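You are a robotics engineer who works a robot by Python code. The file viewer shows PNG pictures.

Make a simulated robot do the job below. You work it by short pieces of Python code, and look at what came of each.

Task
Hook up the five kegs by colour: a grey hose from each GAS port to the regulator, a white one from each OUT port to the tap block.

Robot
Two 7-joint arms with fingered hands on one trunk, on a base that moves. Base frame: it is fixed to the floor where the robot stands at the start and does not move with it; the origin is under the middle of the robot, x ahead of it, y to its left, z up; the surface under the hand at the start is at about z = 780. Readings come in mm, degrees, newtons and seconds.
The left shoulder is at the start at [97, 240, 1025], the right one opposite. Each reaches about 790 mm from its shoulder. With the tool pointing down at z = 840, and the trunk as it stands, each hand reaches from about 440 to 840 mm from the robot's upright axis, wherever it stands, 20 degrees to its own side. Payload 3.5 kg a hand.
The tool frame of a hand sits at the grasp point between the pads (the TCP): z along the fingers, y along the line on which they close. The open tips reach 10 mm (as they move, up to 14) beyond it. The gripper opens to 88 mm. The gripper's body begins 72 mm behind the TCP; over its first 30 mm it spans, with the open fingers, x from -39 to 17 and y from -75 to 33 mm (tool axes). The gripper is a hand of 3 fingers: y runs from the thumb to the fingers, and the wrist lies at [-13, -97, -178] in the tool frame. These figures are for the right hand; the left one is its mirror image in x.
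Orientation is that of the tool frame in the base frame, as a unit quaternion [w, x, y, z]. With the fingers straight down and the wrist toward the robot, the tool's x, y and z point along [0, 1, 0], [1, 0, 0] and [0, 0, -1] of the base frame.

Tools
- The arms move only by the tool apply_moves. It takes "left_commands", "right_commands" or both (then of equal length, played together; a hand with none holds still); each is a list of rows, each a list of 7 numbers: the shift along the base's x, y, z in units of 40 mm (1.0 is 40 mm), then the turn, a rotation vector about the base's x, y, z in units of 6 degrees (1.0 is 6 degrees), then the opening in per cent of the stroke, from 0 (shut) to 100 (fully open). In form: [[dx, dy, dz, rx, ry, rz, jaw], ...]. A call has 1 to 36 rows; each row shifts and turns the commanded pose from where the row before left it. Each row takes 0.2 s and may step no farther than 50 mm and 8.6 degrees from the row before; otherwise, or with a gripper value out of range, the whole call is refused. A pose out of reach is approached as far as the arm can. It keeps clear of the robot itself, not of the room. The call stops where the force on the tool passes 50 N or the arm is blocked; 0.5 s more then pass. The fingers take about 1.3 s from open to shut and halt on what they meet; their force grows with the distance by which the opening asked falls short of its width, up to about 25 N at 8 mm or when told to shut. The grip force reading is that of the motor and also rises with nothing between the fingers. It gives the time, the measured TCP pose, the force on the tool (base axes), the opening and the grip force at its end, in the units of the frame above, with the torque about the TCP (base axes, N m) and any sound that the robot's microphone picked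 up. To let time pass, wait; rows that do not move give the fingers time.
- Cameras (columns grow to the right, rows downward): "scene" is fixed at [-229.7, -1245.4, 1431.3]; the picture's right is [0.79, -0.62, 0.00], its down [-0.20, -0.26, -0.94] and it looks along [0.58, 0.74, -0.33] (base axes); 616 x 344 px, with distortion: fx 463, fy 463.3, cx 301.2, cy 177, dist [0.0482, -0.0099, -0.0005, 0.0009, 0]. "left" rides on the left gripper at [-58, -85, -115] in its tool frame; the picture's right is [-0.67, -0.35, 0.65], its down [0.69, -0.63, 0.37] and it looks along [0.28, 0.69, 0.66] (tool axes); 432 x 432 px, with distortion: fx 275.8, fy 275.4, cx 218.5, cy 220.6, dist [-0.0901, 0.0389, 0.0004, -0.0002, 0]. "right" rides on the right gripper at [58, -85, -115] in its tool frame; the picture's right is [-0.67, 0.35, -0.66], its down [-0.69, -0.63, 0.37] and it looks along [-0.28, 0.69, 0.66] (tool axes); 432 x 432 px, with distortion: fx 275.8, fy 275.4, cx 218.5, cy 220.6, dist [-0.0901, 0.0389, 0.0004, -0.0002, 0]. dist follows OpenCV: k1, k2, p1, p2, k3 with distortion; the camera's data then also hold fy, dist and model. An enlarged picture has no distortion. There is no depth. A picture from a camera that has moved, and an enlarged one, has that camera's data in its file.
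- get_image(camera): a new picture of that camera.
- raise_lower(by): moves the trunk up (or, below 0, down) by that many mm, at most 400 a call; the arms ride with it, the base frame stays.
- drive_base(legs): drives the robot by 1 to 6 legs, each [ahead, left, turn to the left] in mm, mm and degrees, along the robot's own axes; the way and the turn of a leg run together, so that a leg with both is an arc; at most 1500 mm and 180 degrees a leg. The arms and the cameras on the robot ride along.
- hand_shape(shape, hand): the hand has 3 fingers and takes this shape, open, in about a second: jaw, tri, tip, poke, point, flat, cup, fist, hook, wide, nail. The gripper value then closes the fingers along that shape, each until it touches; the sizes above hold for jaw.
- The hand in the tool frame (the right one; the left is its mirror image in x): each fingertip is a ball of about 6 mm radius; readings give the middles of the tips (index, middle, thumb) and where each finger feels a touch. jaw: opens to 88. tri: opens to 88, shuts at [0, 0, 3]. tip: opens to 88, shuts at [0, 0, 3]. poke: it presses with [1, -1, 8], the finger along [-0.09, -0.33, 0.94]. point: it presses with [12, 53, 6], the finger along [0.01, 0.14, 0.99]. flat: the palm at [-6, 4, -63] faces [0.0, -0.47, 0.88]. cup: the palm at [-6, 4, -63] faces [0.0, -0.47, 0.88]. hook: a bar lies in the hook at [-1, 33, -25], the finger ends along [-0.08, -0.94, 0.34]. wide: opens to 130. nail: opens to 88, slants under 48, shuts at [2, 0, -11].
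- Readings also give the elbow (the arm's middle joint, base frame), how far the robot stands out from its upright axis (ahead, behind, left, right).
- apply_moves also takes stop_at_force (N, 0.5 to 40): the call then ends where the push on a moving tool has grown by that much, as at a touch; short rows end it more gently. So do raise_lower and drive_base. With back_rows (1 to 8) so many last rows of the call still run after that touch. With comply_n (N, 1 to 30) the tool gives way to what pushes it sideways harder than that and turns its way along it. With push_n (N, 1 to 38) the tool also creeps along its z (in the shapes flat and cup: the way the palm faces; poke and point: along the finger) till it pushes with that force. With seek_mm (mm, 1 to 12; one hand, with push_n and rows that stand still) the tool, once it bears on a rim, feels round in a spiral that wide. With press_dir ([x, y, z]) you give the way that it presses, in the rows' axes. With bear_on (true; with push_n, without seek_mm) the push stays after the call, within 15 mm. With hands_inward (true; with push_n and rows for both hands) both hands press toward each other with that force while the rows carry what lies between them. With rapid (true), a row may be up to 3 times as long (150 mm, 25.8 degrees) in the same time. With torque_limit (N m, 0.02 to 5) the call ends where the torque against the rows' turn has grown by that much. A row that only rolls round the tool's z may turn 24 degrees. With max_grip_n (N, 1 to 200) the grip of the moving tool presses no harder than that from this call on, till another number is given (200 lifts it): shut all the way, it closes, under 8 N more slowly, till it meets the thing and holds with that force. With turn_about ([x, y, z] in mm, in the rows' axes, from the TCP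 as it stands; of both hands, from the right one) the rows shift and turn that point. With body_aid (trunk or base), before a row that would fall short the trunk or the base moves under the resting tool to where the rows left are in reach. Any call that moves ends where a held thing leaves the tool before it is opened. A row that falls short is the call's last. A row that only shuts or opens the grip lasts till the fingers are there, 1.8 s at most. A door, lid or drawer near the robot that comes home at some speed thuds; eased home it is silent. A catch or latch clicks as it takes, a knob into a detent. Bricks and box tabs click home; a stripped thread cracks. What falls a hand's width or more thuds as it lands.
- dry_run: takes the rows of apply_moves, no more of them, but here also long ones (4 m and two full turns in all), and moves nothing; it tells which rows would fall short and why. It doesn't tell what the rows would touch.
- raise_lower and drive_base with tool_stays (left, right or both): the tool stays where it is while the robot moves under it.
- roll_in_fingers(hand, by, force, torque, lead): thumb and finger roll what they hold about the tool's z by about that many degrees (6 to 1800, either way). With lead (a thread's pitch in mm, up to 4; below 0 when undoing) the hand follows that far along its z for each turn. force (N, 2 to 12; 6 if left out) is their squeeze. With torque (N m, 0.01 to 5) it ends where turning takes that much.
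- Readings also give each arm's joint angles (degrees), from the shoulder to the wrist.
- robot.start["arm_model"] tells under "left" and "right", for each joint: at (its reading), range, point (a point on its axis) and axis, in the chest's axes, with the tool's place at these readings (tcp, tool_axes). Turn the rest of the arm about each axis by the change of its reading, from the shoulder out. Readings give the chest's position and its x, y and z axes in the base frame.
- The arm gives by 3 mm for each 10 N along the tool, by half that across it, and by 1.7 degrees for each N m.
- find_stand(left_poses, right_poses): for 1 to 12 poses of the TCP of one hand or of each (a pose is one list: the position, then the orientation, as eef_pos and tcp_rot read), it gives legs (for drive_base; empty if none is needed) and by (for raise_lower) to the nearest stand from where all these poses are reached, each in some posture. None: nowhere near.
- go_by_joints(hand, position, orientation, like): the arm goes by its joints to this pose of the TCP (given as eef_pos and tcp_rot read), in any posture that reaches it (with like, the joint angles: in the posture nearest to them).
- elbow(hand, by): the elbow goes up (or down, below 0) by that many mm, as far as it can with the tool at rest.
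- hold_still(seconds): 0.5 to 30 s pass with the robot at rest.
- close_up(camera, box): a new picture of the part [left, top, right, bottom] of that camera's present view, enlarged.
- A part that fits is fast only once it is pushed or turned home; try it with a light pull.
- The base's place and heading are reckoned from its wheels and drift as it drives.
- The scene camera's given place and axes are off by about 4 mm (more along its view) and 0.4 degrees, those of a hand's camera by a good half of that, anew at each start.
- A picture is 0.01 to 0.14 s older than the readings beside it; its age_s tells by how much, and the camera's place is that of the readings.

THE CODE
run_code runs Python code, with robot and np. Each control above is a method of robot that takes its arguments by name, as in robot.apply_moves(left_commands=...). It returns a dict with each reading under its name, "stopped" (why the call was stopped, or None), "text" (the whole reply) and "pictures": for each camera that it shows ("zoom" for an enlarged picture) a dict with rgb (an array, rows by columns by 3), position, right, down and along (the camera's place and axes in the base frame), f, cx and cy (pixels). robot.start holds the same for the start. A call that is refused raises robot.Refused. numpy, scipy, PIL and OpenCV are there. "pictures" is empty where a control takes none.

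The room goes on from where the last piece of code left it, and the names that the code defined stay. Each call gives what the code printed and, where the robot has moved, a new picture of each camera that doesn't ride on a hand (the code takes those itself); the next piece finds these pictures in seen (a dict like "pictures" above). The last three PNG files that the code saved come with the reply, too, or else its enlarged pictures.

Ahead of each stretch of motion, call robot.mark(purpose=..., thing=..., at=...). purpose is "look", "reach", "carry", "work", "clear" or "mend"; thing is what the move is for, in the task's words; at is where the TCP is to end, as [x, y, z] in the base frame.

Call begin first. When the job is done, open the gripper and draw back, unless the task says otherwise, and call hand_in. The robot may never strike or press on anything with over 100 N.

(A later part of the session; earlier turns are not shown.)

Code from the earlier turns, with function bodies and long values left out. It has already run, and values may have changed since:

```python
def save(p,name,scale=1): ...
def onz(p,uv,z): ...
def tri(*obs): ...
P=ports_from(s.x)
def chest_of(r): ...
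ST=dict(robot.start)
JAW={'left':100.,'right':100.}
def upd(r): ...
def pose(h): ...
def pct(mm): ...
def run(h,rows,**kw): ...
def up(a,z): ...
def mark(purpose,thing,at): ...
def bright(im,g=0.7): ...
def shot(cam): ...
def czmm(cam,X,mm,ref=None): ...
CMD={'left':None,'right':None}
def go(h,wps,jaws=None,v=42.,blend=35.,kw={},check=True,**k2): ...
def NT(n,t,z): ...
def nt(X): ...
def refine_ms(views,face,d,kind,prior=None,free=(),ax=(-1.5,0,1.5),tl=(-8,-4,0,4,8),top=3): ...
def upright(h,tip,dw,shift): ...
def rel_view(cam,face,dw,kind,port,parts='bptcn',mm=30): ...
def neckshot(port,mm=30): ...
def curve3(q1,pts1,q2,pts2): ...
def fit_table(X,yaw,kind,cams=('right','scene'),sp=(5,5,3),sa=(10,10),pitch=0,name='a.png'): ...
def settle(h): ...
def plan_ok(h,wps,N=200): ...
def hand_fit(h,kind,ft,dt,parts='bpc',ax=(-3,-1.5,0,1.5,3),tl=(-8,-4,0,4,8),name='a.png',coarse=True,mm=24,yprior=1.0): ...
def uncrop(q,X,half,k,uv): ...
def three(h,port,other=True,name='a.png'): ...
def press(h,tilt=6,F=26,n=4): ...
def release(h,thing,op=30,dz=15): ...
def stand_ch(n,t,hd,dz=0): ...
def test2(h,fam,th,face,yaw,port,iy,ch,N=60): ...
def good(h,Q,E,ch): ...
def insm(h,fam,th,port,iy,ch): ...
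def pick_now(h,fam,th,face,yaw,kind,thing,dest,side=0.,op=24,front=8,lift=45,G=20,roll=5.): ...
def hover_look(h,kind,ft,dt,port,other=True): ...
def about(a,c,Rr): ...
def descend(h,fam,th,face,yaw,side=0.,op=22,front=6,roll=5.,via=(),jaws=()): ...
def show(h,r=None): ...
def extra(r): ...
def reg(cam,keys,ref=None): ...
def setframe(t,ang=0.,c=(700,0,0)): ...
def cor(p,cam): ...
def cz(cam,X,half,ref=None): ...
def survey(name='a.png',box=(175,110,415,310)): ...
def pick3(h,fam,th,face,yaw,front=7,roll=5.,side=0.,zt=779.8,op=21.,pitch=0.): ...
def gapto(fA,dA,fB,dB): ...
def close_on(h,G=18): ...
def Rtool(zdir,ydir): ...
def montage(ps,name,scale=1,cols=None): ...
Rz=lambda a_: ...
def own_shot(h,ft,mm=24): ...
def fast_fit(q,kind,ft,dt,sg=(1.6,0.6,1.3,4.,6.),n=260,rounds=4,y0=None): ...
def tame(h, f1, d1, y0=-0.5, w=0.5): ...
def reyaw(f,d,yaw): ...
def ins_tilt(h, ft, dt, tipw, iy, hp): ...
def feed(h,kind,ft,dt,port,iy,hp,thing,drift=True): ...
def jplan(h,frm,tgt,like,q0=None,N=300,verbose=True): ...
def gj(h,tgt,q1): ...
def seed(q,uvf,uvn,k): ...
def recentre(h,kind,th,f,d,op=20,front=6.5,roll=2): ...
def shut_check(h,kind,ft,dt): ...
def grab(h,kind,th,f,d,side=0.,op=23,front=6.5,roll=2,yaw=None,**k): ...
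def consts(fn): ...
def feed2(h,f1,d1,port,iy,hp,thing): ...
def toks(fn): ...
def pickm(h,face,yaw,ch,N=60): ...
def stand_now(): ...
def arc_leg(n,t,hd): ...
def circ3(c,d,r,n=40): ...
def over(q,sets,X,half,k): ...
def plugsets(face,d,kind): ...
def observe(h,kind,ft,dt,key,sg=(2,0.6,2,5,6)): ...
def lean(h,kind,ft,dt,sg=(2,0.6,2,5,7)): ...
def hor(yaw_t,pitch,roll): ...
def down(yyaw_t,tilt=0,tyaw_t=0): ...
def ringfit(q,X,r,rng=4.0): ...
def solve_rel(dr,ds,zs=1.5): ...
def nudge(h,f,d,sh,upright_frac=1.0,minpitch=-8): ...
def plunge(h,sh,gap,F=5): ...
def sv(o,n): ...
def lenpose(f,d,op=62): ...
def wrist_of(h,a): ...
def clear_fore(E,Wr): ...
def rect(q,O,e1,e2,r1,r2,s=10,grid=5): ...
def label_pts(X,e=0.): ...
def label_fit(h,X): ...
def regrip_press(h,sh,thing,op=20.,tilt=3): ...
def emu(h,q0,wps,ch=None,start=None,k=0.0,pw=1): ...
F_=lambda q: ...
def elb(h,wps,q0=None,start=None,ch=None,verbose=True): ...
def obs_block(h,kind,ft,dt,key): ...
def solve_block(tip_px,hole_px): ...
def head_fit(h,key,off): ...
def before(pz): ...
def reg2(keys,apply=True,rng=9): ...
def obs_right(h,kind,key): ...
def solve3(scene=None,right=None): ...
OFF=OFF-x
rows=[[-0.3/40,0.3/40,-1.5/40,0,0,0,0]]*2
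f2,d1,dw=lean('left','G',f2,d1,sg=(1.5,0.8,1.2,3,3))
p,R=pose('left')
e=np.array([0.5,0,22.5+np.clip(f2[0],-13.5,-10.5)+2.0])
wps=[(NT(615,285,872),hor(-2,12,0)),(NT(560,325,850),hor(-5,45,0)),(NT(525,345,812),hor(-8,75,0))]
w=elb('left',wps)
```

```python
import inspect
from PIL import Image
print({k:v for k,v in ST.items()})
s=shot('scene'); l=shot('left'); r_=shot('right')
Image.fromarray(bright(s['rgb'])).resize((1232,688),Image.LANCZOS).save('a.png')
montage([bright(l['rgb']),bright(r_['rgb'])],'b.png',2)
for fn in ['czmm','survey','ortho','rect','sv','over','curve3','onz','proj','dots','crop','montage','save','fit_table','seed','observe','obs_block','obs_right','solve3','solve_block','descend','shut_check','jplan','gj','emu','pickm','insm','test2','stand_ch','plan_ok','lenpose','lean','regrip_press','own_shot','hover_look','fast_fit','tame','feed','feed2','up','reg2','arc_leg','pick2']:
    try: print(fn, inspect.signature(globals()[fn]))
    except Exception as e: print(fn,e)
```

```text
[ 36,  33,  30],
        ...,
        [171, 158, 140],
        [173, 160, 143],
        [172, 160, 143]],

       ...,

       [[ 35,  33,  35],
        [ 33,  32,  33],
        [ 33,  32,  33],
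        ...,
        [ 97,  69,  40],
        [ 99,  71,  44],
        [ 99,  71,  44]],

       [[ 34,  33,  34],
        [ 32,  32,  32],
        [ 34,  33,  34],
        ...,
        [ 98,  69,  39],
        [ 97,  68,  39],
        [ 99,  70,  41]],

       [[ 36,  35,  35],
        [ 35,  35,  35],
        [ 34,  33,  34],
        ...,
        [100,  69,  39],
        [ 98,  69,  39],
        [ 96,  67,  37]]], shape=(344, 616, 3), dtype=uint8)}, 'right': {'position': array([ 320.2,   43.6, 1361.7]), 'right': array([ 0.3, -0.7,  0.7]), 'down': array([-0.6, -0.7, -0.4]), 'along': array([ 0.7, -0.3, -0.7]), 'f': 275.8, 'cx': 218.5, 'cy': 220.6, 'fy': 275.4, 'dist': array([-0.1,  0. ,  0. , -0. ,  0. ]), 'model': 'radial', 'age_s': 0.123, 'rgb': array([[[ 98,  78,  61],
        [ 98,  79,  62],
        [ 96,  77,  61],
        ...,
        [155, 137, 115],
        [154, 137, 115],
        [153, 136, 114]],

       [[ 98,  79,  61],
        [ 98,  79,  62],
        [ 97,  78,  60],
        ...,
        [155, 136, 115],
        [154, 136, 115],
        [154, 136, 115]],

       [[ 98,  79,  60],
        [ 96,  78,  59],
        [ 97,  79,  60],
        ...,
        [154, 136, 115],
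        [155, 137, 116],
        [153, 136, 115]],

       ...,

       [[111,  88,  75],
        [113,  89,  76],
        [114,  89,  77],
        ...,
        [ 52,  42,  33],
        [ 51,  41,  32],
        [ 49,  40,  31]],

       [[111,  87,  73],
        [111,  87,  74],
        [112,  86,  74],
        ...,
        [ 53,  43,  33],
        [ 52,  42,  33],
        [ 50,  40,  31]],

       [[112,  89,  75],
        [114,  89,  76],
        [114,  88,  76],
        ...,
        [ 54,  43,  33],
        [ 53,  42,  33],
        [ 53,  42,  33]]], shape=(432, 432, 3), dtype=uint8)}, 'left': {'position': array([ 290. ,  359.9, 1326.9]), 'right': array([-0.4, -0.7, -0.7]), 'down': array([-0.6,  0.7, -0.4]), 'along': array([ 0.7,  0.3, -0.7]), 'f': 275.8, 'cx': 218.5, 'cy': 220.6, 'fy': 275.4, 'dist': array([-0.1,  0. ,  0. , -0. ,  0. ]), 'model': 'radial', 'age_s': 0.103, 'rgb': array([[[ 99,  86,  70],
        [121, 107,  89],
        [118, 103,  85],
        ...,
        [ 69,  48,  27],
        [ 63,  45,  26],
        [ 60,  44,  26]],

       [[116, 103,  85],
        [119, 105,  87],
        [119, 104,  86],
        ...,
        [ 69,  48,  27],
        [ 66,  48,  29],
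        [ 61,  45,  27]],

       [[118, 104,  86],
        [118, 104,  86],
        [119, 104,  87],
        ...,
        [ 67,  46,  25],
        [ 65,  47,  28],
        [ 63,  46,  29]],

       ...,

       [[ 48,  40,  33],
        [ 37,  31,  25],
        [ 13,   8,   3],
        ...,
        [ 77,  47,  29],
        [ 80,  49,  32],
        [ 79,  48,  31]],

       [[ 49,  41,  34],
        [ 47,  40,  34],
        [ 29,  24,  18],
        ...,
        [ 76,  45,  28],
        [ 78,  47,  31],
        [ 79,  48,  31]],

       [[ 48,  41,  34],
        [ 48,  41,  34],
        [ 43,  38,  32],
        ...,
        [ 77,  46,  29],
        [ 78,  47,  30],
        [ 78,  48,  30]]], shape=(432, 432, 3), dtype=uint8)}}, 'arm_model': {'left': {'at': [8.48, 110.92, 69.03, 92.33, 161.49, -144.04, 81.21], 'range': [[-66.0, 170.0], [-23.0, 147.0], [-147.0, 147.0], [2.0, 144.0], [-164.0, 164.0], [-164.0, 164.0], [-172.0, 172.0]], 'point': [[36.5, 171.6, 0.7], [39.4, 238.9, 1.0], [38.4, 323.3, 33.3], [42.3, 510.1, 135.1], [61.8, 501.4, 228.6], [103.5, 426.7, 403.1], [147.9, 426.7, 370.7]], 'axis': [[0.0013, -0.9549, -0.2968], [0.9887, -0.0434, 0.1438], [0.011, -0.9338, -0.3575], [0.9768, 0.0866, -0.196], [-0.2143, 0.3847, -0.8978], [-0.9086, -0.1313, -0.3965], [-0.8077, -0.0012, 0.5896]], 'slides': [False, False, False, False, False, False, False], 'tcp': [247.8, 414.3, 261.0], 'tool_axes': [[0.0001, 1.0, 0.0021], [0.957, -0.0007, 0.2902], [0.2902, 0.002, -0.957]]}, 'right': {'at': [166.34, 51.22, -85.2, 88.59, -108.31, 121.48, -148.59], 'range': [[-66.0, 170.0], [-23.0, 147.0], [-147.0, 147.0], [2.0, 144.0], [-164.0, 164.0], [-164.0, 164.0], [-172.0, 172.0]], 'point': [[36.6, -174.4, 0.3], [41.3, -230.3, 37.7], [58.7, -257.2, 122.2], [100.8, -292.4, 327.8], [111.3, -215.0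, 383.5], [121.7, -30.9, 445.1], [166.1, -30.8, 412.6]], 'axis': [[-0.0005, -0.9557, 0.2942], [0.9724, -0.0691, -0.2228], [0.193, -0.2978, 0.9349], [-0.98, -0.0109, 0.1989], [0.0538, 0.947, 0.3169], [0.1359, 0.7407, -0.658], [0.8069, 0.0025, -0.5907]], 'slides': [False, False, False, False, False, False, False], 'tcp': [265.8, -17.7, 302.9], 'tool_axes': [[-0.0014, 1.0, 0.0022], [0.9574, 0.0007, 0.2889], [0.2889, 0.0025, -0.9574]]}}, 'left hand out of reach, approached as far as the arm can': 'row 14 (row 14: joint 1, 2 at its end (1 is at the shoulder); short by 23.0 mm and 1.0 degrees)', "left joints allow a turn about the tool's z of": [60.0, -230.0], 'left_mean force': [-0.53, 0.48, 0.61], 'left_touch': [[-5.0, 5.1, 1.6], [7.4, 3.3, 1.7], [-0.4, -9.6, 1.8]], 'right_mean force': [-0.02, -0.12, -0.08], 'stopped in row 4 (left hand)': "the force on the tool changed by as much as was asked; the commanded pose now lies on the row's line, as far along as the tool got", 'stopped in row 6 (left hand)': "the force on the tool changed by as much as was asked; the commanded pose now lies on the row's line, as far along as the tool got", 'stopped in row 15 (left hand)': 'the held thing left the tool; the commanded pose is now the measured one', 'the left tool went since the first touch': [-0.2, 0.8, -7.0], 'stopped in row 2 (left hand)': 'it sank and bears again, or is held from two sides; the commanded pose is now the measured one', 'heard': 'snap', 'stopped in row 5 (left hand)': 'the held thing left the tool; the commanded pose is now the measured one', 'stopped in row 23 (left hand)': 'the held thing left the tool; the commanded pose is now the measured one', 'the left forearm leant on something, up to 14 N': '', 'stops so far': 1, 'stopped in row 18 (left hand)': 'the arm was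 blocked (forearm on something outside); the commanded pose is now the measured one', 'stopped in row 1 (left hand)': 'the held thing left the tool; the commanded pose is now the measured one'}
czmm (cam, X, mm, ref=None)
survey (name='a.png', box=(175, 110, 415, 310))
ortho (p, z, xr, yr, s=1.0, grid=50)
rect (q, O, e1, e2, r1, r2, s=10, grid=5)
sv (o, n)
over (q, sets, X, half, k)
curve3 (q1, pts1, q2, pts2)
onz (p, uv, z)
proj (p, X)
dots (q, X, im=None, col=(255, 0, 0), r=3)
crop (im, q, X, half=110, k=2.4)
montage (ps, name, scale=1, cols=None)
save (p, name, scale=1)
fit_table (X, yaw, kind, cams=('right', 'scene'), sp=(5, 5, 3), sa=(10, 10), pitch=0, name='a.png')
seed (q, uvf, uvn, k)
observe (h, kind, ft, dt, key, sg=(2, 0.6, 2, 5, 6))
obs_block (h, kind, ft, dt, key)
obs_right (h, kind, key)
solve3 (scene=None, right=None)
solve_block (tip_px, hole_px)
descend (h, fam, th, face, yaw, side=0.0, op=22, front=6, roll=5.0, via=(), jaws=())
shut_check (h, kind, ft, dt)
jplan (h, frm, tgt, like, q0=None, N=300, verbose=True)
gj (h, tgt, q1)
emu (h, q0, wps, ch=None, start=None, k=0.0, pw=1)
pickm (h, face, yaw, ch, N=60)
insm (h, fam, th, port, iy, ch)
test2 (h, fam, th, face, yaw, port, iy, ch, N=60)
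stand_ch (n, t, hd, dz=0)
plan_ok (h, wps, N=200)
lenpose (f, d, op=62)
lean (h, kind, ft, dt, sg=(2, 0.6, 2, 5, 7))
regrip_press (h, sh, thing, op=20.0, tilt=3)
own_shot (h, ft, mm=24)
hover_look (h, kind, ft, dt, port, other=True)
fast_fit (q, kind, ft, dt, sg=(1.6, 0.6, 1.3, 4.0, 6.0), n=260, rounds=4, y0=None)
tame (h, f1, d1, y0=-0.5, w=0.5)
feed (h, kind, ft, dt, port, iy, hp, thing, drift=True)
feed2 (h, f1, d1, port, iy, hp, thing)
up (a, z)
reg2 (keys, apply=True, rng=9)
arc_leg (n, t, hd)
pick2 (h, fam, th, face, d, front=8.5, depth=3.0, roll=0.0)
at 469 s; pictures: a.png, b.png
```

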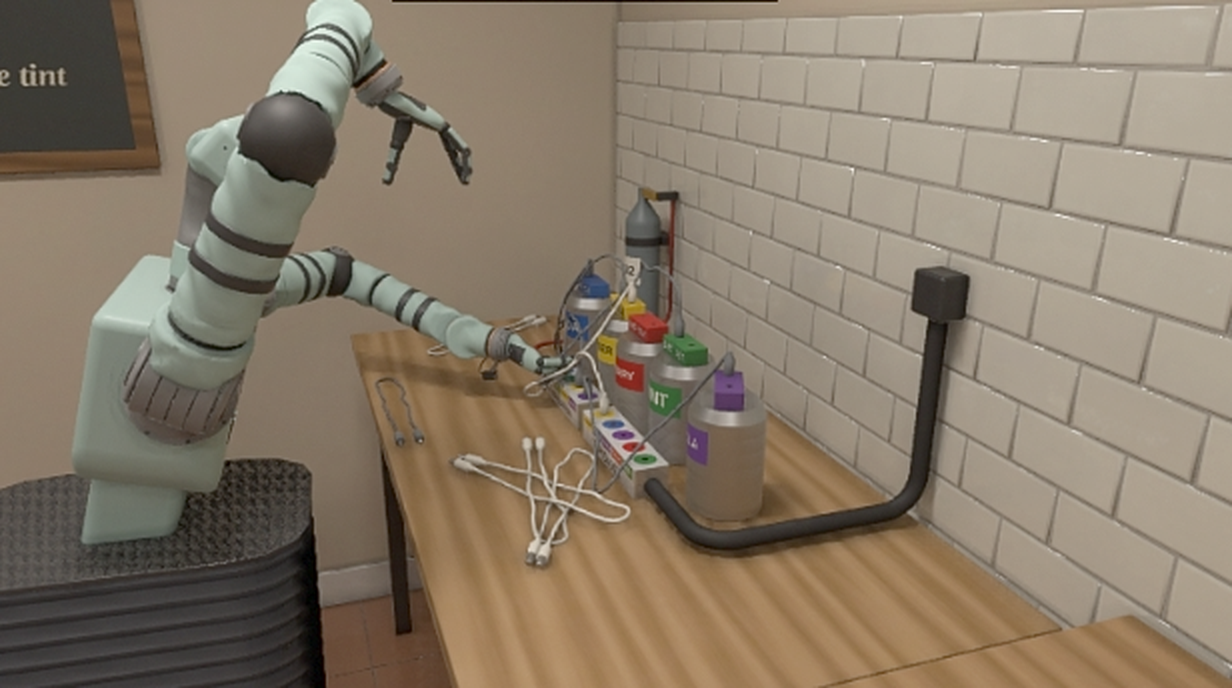

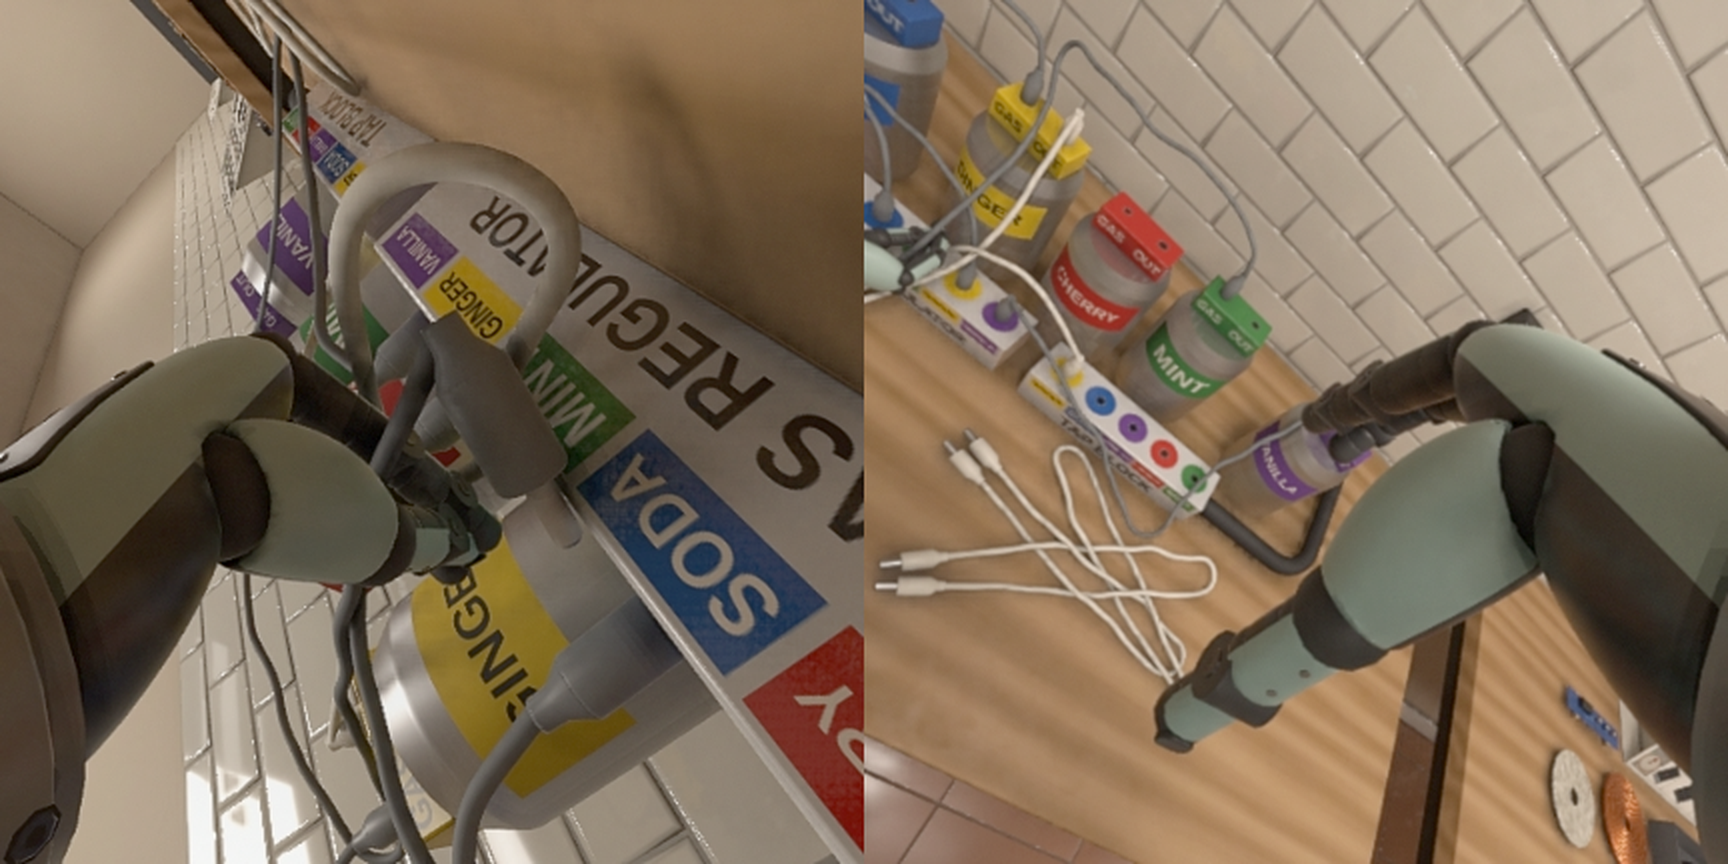

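```python
X=NT(630,265,840)
q1=czmm('scene',X,110); q2=czmm('right',X,110)
montage([bright(q1['rgb']),bright(q2['rgb'])],'a.png',1)
print(nt(pose('left')[0]), [k for k in ST.keys()][:40])
```

```text
[653.7 262.3 861.3] ['stopped', 'text', 't', 'left_eef_pos', 'left_tcp_rot', 'left_force', 'left_ft_torque', 'left_grip_width', 'left_grip_force', 'left_shape', 'left_fingertips', 'left_joint angles', 'left_elbow', 'right_eef_pos', 'right_tcp_rot', 'right_force', 'right_ft_torque', 'right_grip_width', 'right_grip_force', 'right_shape', 'right_fingertips', 'right_joint angles', 'right_elbow', 'trunk travel left (down, up)', 'robot x, y, heading', 'stands out', 'chest position', 'chest axes', 'pictures', 'arm_model', 'left hand out of reach, approached as far as the arm can', "left joints allow a turn about the tool's z of", 'left_mean force', 'left_touch', 'right_mean force', 'stopped in row 4 (left hand)', 'stopped in row 6 (left hand)', 'stopped in row 15 (left hand)', 'the left tool went since the first touch', 'stopped in row 2 (left hand)']
at 471 s; pictures: a.png
```

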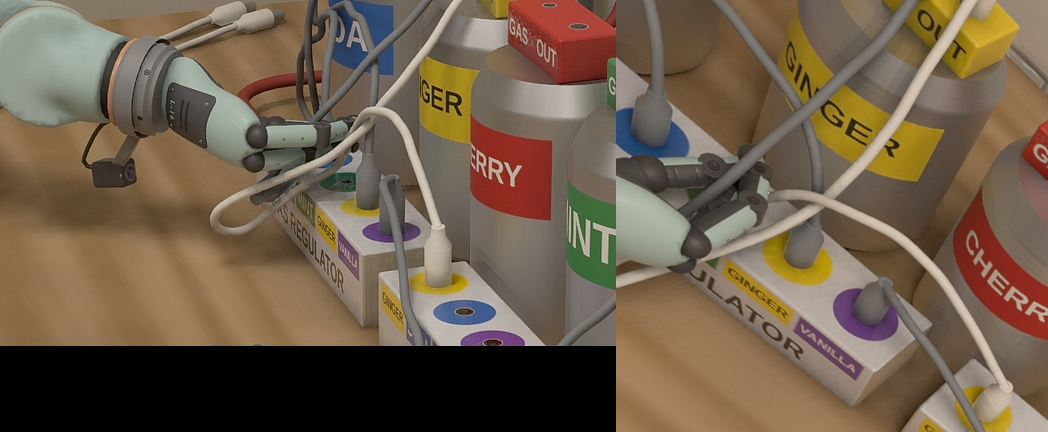

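```python
CMD['left']=None
wps=[(NT(615,285,872),hor(-2,12,0)),(NT(560,325,850),hor(-5,45,0)),(NT(525,345,812),hor(-8,75,0))]
mark('mend','grey mint hose: lay its loose plug on the table',wps[-1][0])
r=go('left',wps,v=24,kw=dict(max_grip_n=8))
print(r['stopped'], nt(pose('left')[0]))
X=NT(560,310,820)
q1=czmm('scene',X,130); q2=shot('left')
montage([bright(q1['rgb']),bright(q2['rgb'])],'a.png',1.5)
```

```text
t 476.0  l p [609.0, 158.0, 814.2] F [0.1, -0.9, -0.3] w 0.0 gf 8.1 q [56, 86, -44, 94, -76, 72, 72] ez 1025
   | stops so far: 1
   err [ 1.4 -1.5  2.2] ang 0.27 rows 18
None [526.8 344.  814.2]
at 476 s; pictures: scene, a.png
```

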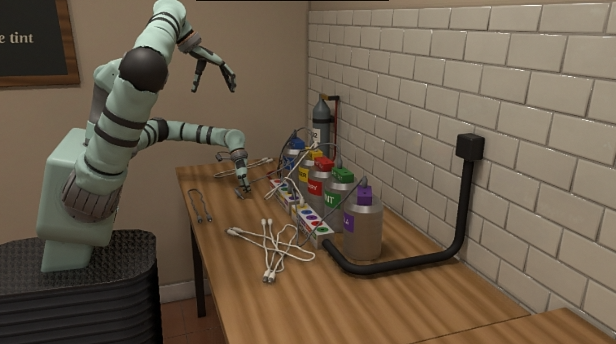

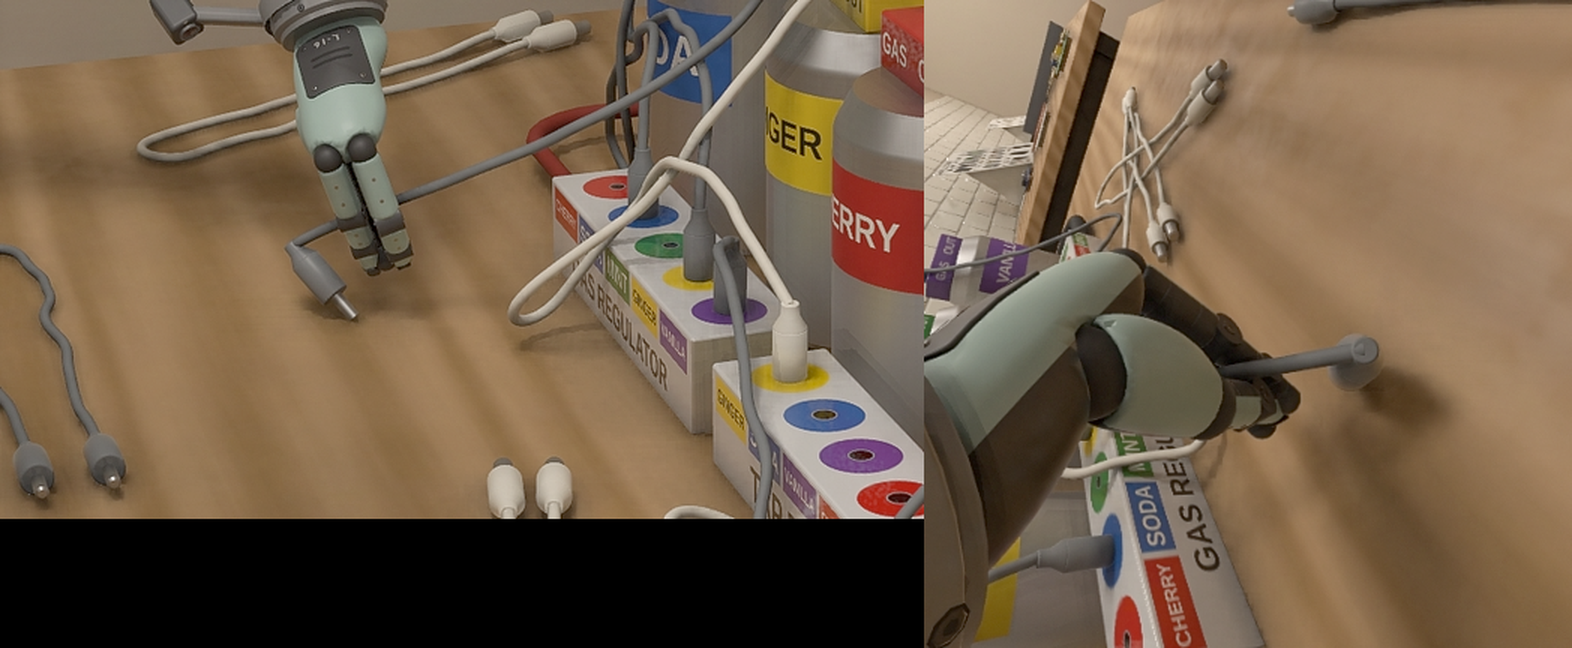

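```python
print({k:nt(v).round(1).tolist() for k,v in P.items()})
q1=czmm('scene',NT(650,220,920),260); q2=shot('right')
montage([bright(q1['rgb']),bright(q2['rgb'])],'a.png',1.6)
qs=czmm('scene',NT(490,335,800),60); ql=shot('left')
montage([bright(qs['rgb']),bright(ql['rgb'])],'b.png',1.6)
print(qs['rgb'].shape)
```

```text
{'Rcherry': [653.2, 356.6, 830.8], 'Rsoda': [653.2, 310.7, 830.8], 'Rmint': [653.2, 264.7, 830.8], 'Rginger': [653.2, 218.7, 830.8], 'Rvanilla': [653.2, 172.7, 830.8], 'Tginger': [653.2, 86.8, 830.8], 'Tsoda': [653.2, 40.8, 830.8], 'Tvanilla': [653.2, -5.1, 830.8], 'Tcherry': [653.2, -51.1, 830.8], 'Tmint': [653.2, -97.0, 830.8], 'Gsoda': [744.5, 434.7, 974.6], 'Osoda': [744.4, 388.7, 974.6], 'Gginger': [759.4, 278.4, 974.6], 'Oginger': [757.6, 232.5, 974.6], 'Gcherry': [745.5, 146.9, 974.6], 'Ocherry': [745.4, 101.0, 974.6], 'Gmint': [758.8, 22.6, 974.6], 'Omint': [758.1, -23.0, 974.6], 'Gvanilla': [753.4, -159.9, 974.6], 'Ovanilla': [733.3, -201.3, 974.6]}
(346, 616, 3)
at 476 s; pictures: a.png, b.png
```

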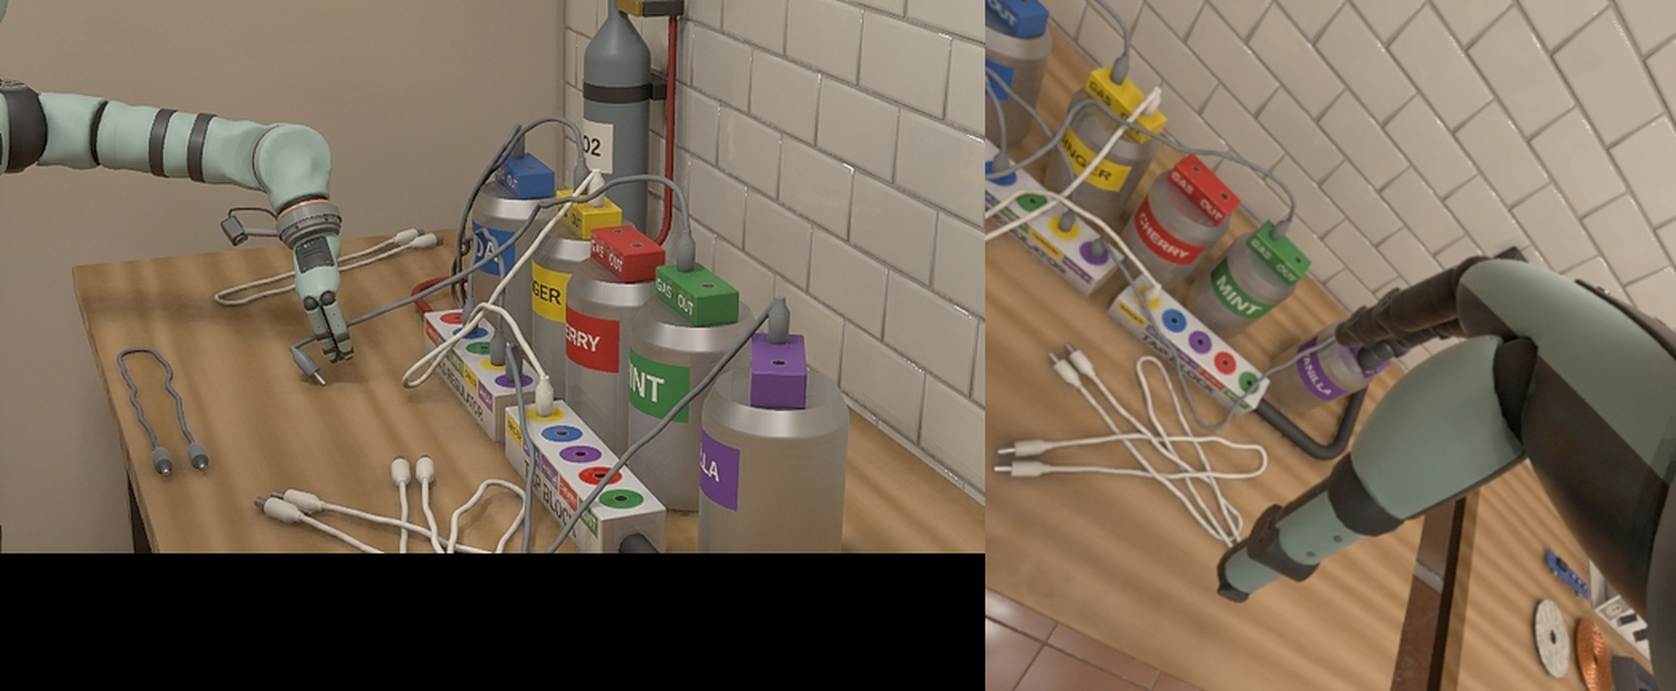

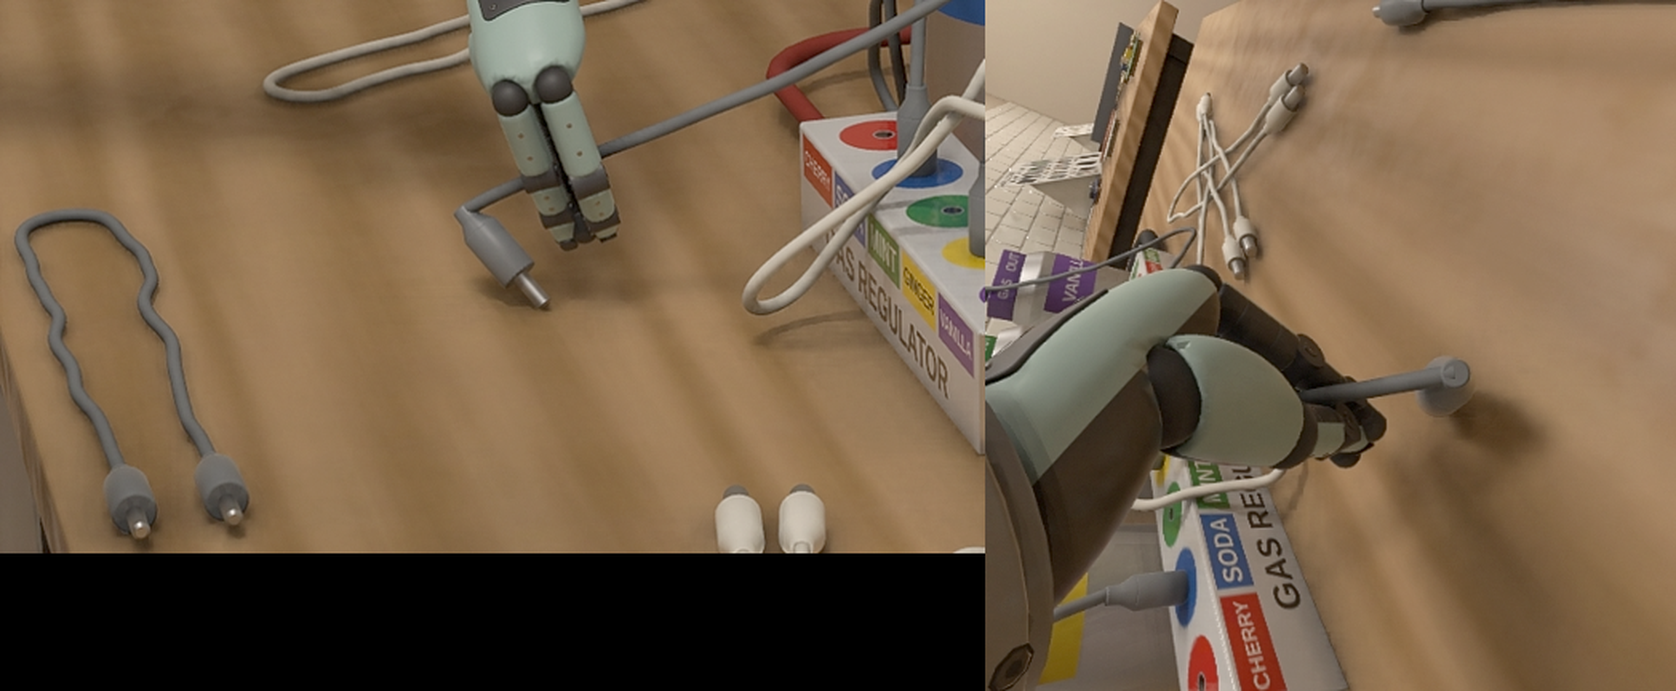

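```python
ch=chest_of(ST) if False else None
try:
    ch=stand_now(); print(ch)
except Exception as e: print('sn',e)
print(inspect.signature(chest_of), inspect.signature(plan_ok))
for (n,t,yw) in [(500,385,-80),(500,385,-100),(500,385,-130),(490,345,172),(490,300,120),(490,300,90)]:
    f=NT(n,t,787.5)
    a,ft,dt=pick3('left','B',3,f,yw-18.6,front=6.5,roll=2,op=23)
    ins=ins_tilt('left',ft,dt,P['Rmint']+[0,0,9],-20,7.5)
    print(n,t,yw)
    wps=[up(a,50),a]
    elb('left',wps+[up(a,30),(NT(560,330,860),hor(-10,40,0)),ins[0]])
```

```text
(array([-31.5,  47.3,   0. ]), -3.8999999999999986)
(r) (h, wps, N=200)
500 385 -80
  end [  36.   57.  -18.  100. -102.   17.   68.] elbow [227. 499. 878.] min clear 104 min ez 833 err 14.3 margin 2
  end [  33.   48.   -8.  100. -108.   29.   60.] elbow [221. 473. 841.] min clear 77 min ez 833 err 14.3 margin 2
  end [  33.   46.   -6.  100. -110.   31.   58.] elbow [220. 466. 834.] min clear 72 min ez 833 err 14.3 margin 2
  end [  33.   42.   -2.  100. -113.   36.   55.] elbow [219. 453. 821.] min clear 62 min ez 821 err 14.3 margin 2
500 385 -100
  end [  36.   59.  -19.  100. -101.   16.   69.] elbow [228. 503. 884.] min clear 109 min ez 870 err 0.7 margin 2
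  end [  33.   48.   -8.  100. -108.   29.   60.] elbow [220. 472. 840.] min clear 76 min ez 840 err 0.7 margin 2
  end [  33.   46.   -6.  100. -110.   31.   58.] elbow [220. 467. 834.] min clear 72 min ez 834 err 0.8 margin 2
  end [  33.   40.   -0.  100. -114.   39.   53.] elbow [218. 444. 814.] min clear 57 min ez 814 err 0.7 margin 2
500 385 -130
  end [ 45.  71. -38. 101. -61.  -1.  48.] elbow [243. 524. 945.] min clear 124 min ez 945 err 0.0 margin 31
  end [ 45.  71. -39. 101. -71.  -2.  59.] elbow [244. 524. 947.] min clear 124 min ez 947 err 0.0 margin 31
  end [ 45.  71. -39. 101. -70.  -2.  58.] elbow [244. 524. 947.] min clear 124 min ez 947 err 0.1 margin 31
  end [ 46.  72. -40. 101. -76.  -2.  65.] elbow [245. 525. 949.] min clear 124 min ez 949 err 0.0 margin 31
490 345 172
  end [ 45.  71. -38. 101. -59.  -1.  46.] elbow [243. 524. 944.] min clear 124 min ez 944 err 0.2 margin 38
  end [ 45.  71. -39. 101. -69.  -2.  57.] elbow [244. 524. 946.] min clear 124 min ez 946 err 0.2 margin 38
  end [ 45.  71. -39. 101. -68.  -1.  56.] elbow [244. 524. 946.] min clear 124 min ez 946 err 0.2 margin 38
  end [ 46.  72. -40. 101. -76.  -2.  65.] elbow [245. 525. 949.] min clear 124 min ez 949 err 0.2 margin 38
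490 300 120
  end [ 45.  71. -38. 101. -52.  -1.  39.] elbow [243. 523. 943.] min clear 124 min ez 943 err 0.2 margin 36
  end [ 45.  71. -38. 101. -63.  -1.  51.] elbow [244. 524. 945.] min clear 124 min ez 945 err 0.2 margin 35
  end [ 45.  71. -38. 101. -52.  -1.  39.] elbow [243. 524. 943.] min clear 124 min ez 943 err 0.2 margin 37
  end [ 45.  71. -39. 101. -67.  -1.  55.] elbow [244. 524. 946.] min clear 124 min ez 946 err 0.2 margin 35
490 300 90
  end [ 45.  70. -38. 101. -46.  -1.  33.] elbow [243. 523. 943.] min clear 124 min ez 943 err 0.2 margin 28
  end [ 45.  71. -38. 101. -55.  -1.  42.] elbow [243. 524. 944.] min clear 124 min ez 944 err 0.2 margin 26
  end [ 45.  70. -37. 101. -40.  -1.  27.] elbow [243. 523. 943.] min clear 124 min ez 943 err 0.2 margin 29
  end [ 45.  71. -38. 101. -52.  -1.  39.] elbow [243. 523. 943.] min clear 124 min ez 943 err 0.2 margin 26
at 476 s; pictures: none, as the robot has not moved
```

```python
qa=czmm('scene',NT(640,200,880),130); qb=czmm('right',NT(640,200,880),150)
Image.fromarray(bright(qa['rgb'])).resize((qa['rgb'].shape[1]*2,qa['rgb'].shape[0]*2),Image.LANCZOS).save('a.png')
Image.fromarray(bright(qb['rgb'])).resize((qb['rgb'].shape[1]*2,qb['rgb'].shape[0]*2),Image.LANCZOS).save('b.png')
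import dis
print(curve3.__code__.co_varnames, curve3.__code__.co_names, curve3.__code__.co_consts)
```

```text
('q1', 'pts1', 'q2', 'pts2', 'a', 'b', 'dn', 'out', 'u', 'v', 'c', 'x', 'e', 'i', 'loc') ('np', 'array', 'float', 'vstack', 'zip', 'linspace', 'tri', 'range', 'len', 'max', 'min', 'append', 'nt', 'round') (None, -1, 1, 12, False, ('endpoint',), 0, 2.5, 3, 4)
at 476 s; pictures: a.png, b.png
```

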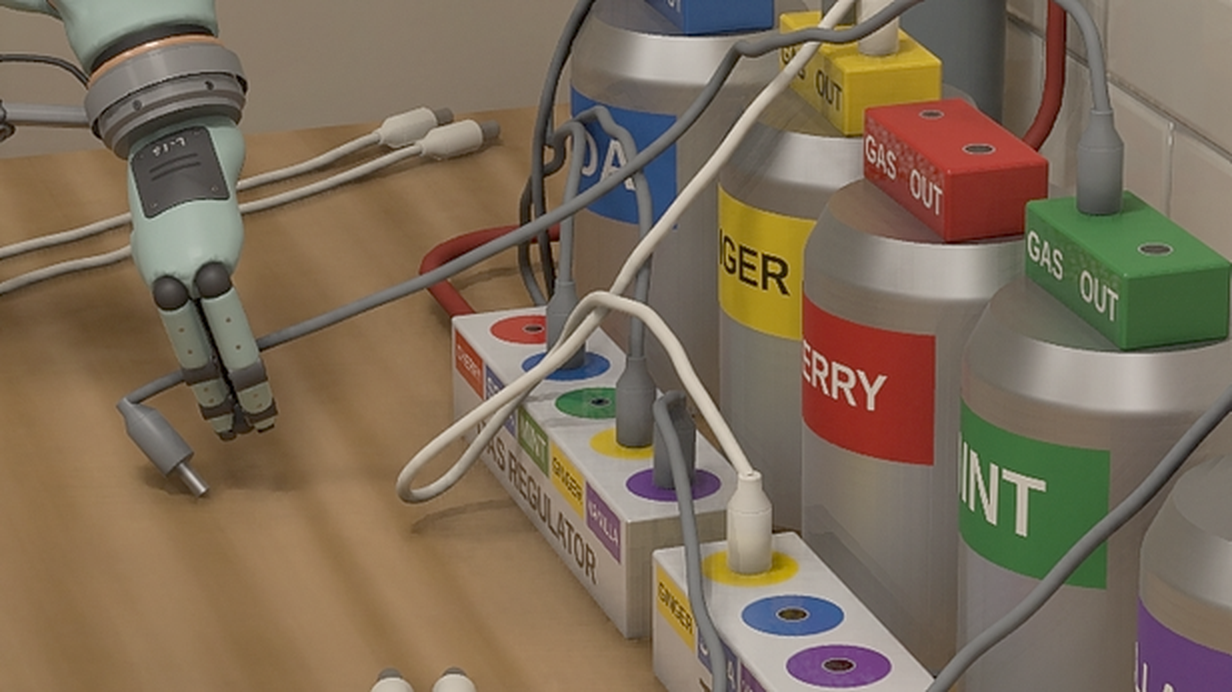

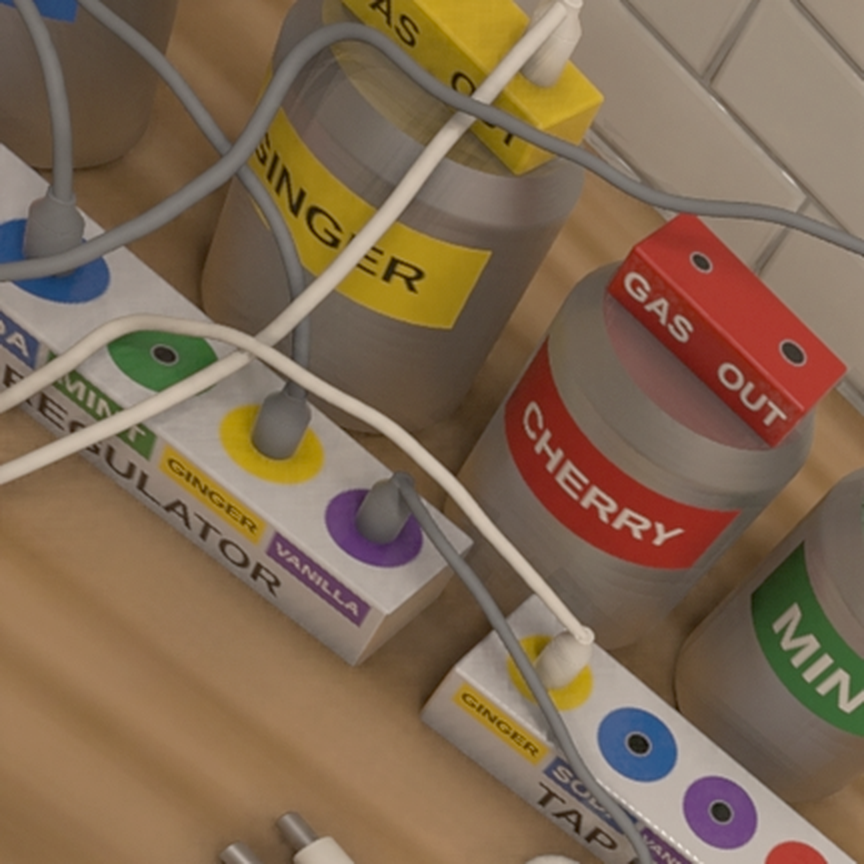

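```python
h2=lambda L:[(u/2,v/2) for u,v in L]
keg_s=h2([(845,3),(800,60),(740,130),(680,205),(635,265),(598,315),(550,365),(510,405),(480,445),(450,478),(415,497)])
keg_r=h2([(560,15),(500,80),(440,145),(380,220),(320,290),(270,335),(200,380),(120,418),(60,448),(0,473)])
T_s=h2([(748,470),(715,420),(685,365),(655,322),(625,303),(595,300),(572,325),(545,368),(495,402),(450,435),(415,465),(403,488)])
T_r=h2([(583,635),(520,565),(460,495),(400,432),(340,405),(280,365),(220,333),(150,323),(110,333),(60,368),(0,405)])
print(curve3(qb,keg_r,qa,keg_s)); print(curve3(qb,T_r,qa,T_s))
```

```text
[[], [array([732., 232., 981.])], [array([711., 232., 958.])], [array([686., 230., 933.])], [array([665., 230., 908.])], [array([650., 233., 888.])], [array([632., 240., 864.])], [array([614., 251., 840.])], [array([602., 260., 819.])], [array([589., 269., 803.])]]
[[array([653.,  88., 867.]), array([599.,  84., 939.])], [array([651., 122., 878.]), array([615., 116., 926.])], [array([646., 152., 893.]), array([636., 149., 907.])], [array([650., 181., 893.])], [array([684., 215., 839.]), array([640., 199., 896.])], [array([711., 253., 798.]), array([643., 223., 888.])], [array([643., 245., 879.])], [array([640., 265., 861.])], [array([636., 274., 847.])], [array([619., 277., 834.])], [array([601., 282., 820.])]]
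at 476 s; pictures: none, as the robot has not moved
```

```python
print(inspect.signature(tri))
x=tri([(qs,(461/1.6,212/1.6)),(ql,((1455-985.6)/1.6,374/1.6))]) if False else None
try:
    print(curve3(qs,[(461/1.6,212/1.6),(462/1.6,212/1.6)],ql,[((1440-985.6)/1.6,376/1.6),((1470-985.6)/1.6,372/1.6)]))
except Exception as e: print(e)
print(nt(onz(qs,(546/1.6,304/1.6),782)))
p,R=pose('right'); print(nt(p),R.round(2),ST['right_joint angles'],nt(ST['right_elbow']),ST['right_grip_width'],JAW)
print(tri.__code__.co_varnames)
```

```text
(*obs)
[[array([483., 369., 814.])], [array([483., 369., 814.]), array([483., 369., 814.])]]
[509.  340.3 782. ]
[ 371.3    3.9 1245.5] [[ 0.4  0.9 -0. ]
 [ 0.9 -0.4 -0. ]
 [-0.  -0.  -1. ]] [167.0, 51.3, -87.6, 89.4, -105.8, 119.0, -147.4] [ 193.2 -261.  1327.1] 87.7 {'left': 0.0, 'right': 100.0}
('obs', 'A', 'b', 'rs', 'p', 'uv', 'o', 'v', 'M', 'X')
at 476 s; pictures: none, as the robot has not moved
```

```python
print([nt(onz(qa,uv,805)).round() for uv in h2([(428,268),(470,243),(545,233),(460,305)])])
wps=[(NT(518,346,838),hor(-8,78,0)),(NT(540,356,826),hor(-8,80,0)),(NT(566,364,797),hor(-8,84,0))]
elb('left',wps)
CMD['left']=None
mark('mend','grey mint hose: lay its loose plug flat, pin toward the robot',wps[-1][0])
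r=go('left',wps,v=14,blend=12,kw=dict(max_grip_n=8))
print(r['stopped'], nt(pose('left')[0]))
qs=czmm('scene',NT(530,365,800),70); ql=shot('left')
montage([bright(qs['rgb']),bright(ql['rgb'])],'b.png',1.6)
```

```text
[array([652., 518., 805.]), array([680., 546., 805.]), array([717., 549., 805.]), array([652., 465., 805.])]
  end [ 68.  74. -54.  70. -83.  91.  61.] elbow [ 292.  505. 1007.] min clear 196 min ez 1007 err 0.0 margin 50
  end [ 68.  74. -53.  70. -84.  91.  61.] elbow [ 291.  505. 1006.] min clear 196 min ez 1006 err 0.0 margin 50
  end [ 68.  74. -53.  70. -83.  91.  61.] elbow [ 292.  505. 1007.] min clear 196 min ez 1007 err 0.0 margin 50
  end [ 68.  74. -52.  70. -84.  91.  61.] elbow [ 291.  505. 1006.] min clear 196 min ez 1006 err 0.0 margin 50
t 478.2  l p [650.3, 165.8, 796.5] F [-0.2, 0.2, -0.5] w 0.0 gf 7.6 q [67, 75, -52, 72, -83, 90, 62] ez 1009
   | stops so far: 1
   err [-2.2  1.3 -0.5] ang 0.27 rows 8
None [563.5 364.6 796.5]
at 478 s; pictures: scene, b.png
```

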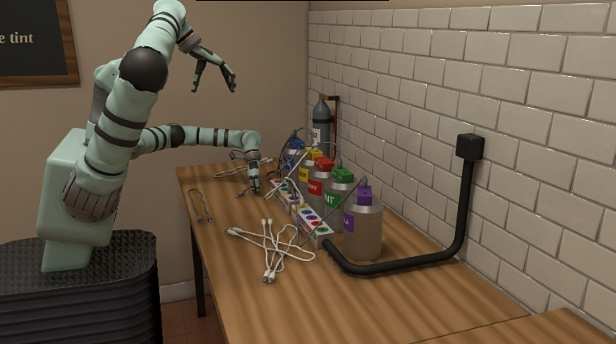

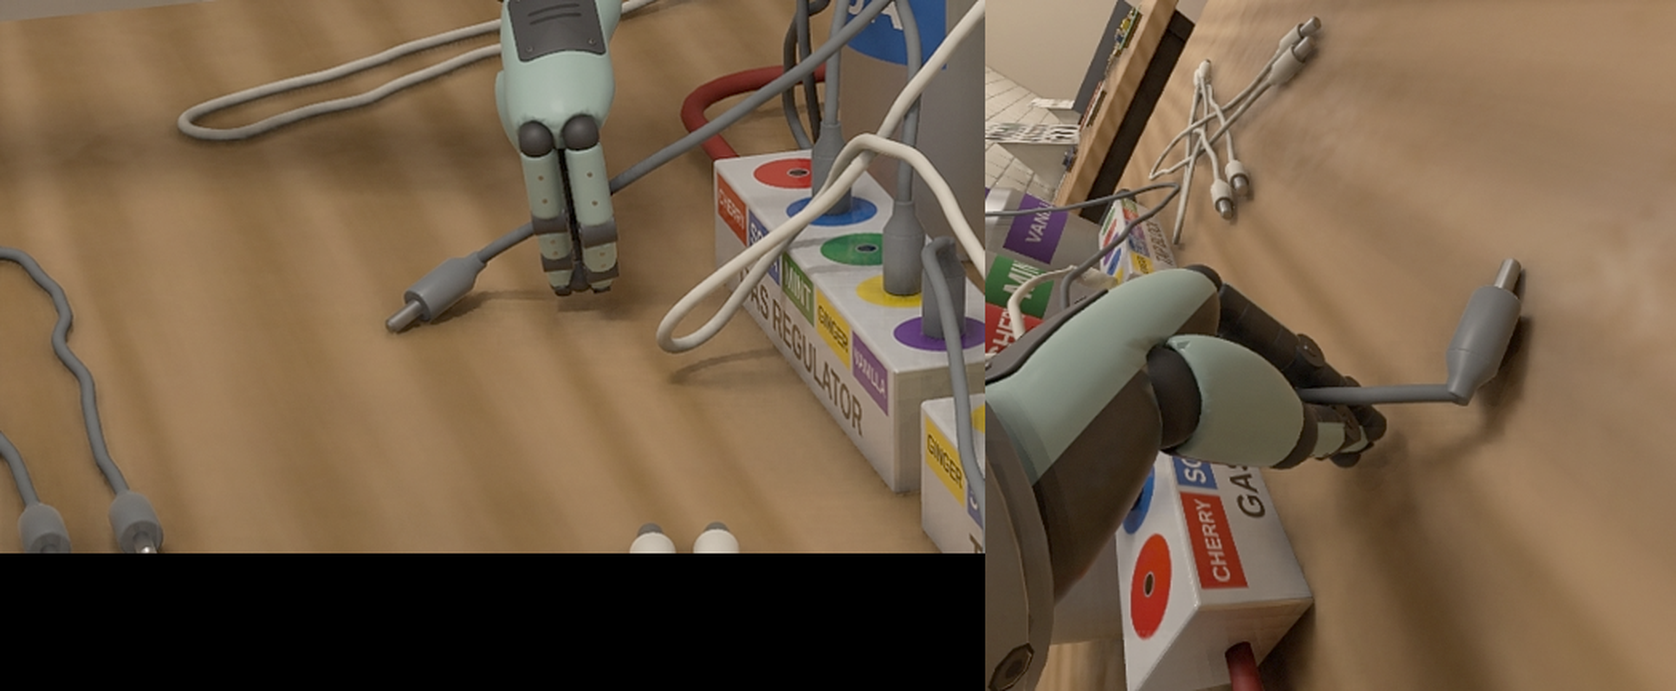

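```python
tip=onz(qs,(390/1.6,326/1.6),783); print('tip',nt(tip))
print(curve3(qs,[(482/1.6,256/1.6),(483/1.6,256/1.6)],ql,[((1452-985.6)/1.6,396/1.6),((1470-985.6)/1.6,396/1.6)]))
print('tip l',nt(onz(ql,((1512-985.6)/1.6,262/1.6),783)))
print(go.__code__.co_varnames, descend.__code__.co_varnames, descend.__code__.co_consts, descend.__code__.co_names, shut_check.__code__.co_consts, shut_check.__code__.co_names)
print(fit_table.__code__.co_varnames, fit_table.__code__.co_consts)
```

```text
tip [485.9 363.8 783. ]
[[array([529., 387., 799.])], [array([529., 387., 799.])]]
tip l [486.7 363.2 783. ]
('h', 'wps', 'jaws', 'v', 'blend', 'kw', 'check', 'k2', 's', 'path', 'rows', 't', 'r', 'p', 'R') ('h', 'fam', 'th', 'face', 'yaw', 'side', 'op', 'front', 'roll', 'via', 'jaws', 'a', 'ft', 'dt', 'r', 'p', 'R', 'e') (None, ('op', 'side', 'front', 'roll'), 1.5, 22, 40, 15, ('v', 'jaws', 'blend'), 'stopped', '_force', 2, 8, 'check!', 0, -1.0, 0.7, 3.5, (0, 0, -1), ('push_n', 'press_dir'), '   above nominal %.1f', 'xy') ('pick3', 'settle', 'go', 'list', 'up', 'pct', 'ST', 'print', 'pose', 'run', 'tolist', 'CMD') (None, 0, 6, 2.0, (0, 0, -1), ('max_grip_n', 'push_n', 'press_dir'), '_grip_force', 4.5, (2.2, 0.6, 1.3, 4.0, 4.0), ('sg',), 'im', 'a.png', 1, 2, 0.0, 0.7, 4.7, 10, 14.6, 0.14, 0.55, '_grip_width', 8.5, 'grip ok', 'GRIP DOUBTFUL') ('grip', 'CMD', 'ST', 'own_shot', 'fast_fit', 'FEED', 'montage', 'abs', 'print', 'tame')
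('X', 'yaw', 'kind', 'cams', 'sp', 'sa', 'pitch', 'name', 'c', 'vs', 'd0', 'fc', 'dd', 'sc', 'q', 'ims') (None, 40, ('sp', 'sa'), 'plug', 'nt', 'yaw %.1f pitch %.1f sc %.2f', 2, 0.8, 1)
at 478 s; pictures: none, as the robot has not moved
```

```python
f0=NT(499,370.5,787.5)
a,ft,dt=pick3('left','B',3,f0,-151-18.6,front=6.5,roll=2,op=23)
p,R=pose('left')
mark('clear','grey mint hose: let go of the hose',p+[0,0,8])
r=run('left',[[0,0,-2/40,0,0,0,pct(14)],[0,0,0,0,0,0,pct(28)],[0,0,8/40,0,0,0,pct(32)]]); CMD['left']=None
mark('reach','grey mint hose: loose plug',up(a,30)[0])
r=go('left',[(p+[0,0,30],R),up(a,32)],jaws=[pct(32),pct(26)],v=22,blend=15)
qs=czmm('scene',NT(520,365,800),70); ql=shot('left')
montage([bright(qs['rgb']),bright(ql['rgb'])],'b.png',1.6)
```

```text
t 480.0  l p [651.3, 166.1, 802.1] F [0.8, 0.5, -0.2] w 29.5 gf 0.1 q [68, 75, -52, 72, -83, 91, 62] ez 1010
   | stops so far: 1
t 483.2  l p [602.1, 192.9, 821.3] F [0.4, 1.1, -0.3] w 25.0 gf 0.0 q [50, 93, -42, 97, -71, 62, 112] ez 1053
   | stops so far: 1
   err [-0.6 -0.6 -1.6] ang 0.60 rows 13
at 483 s; pictures: scene, b.png
```

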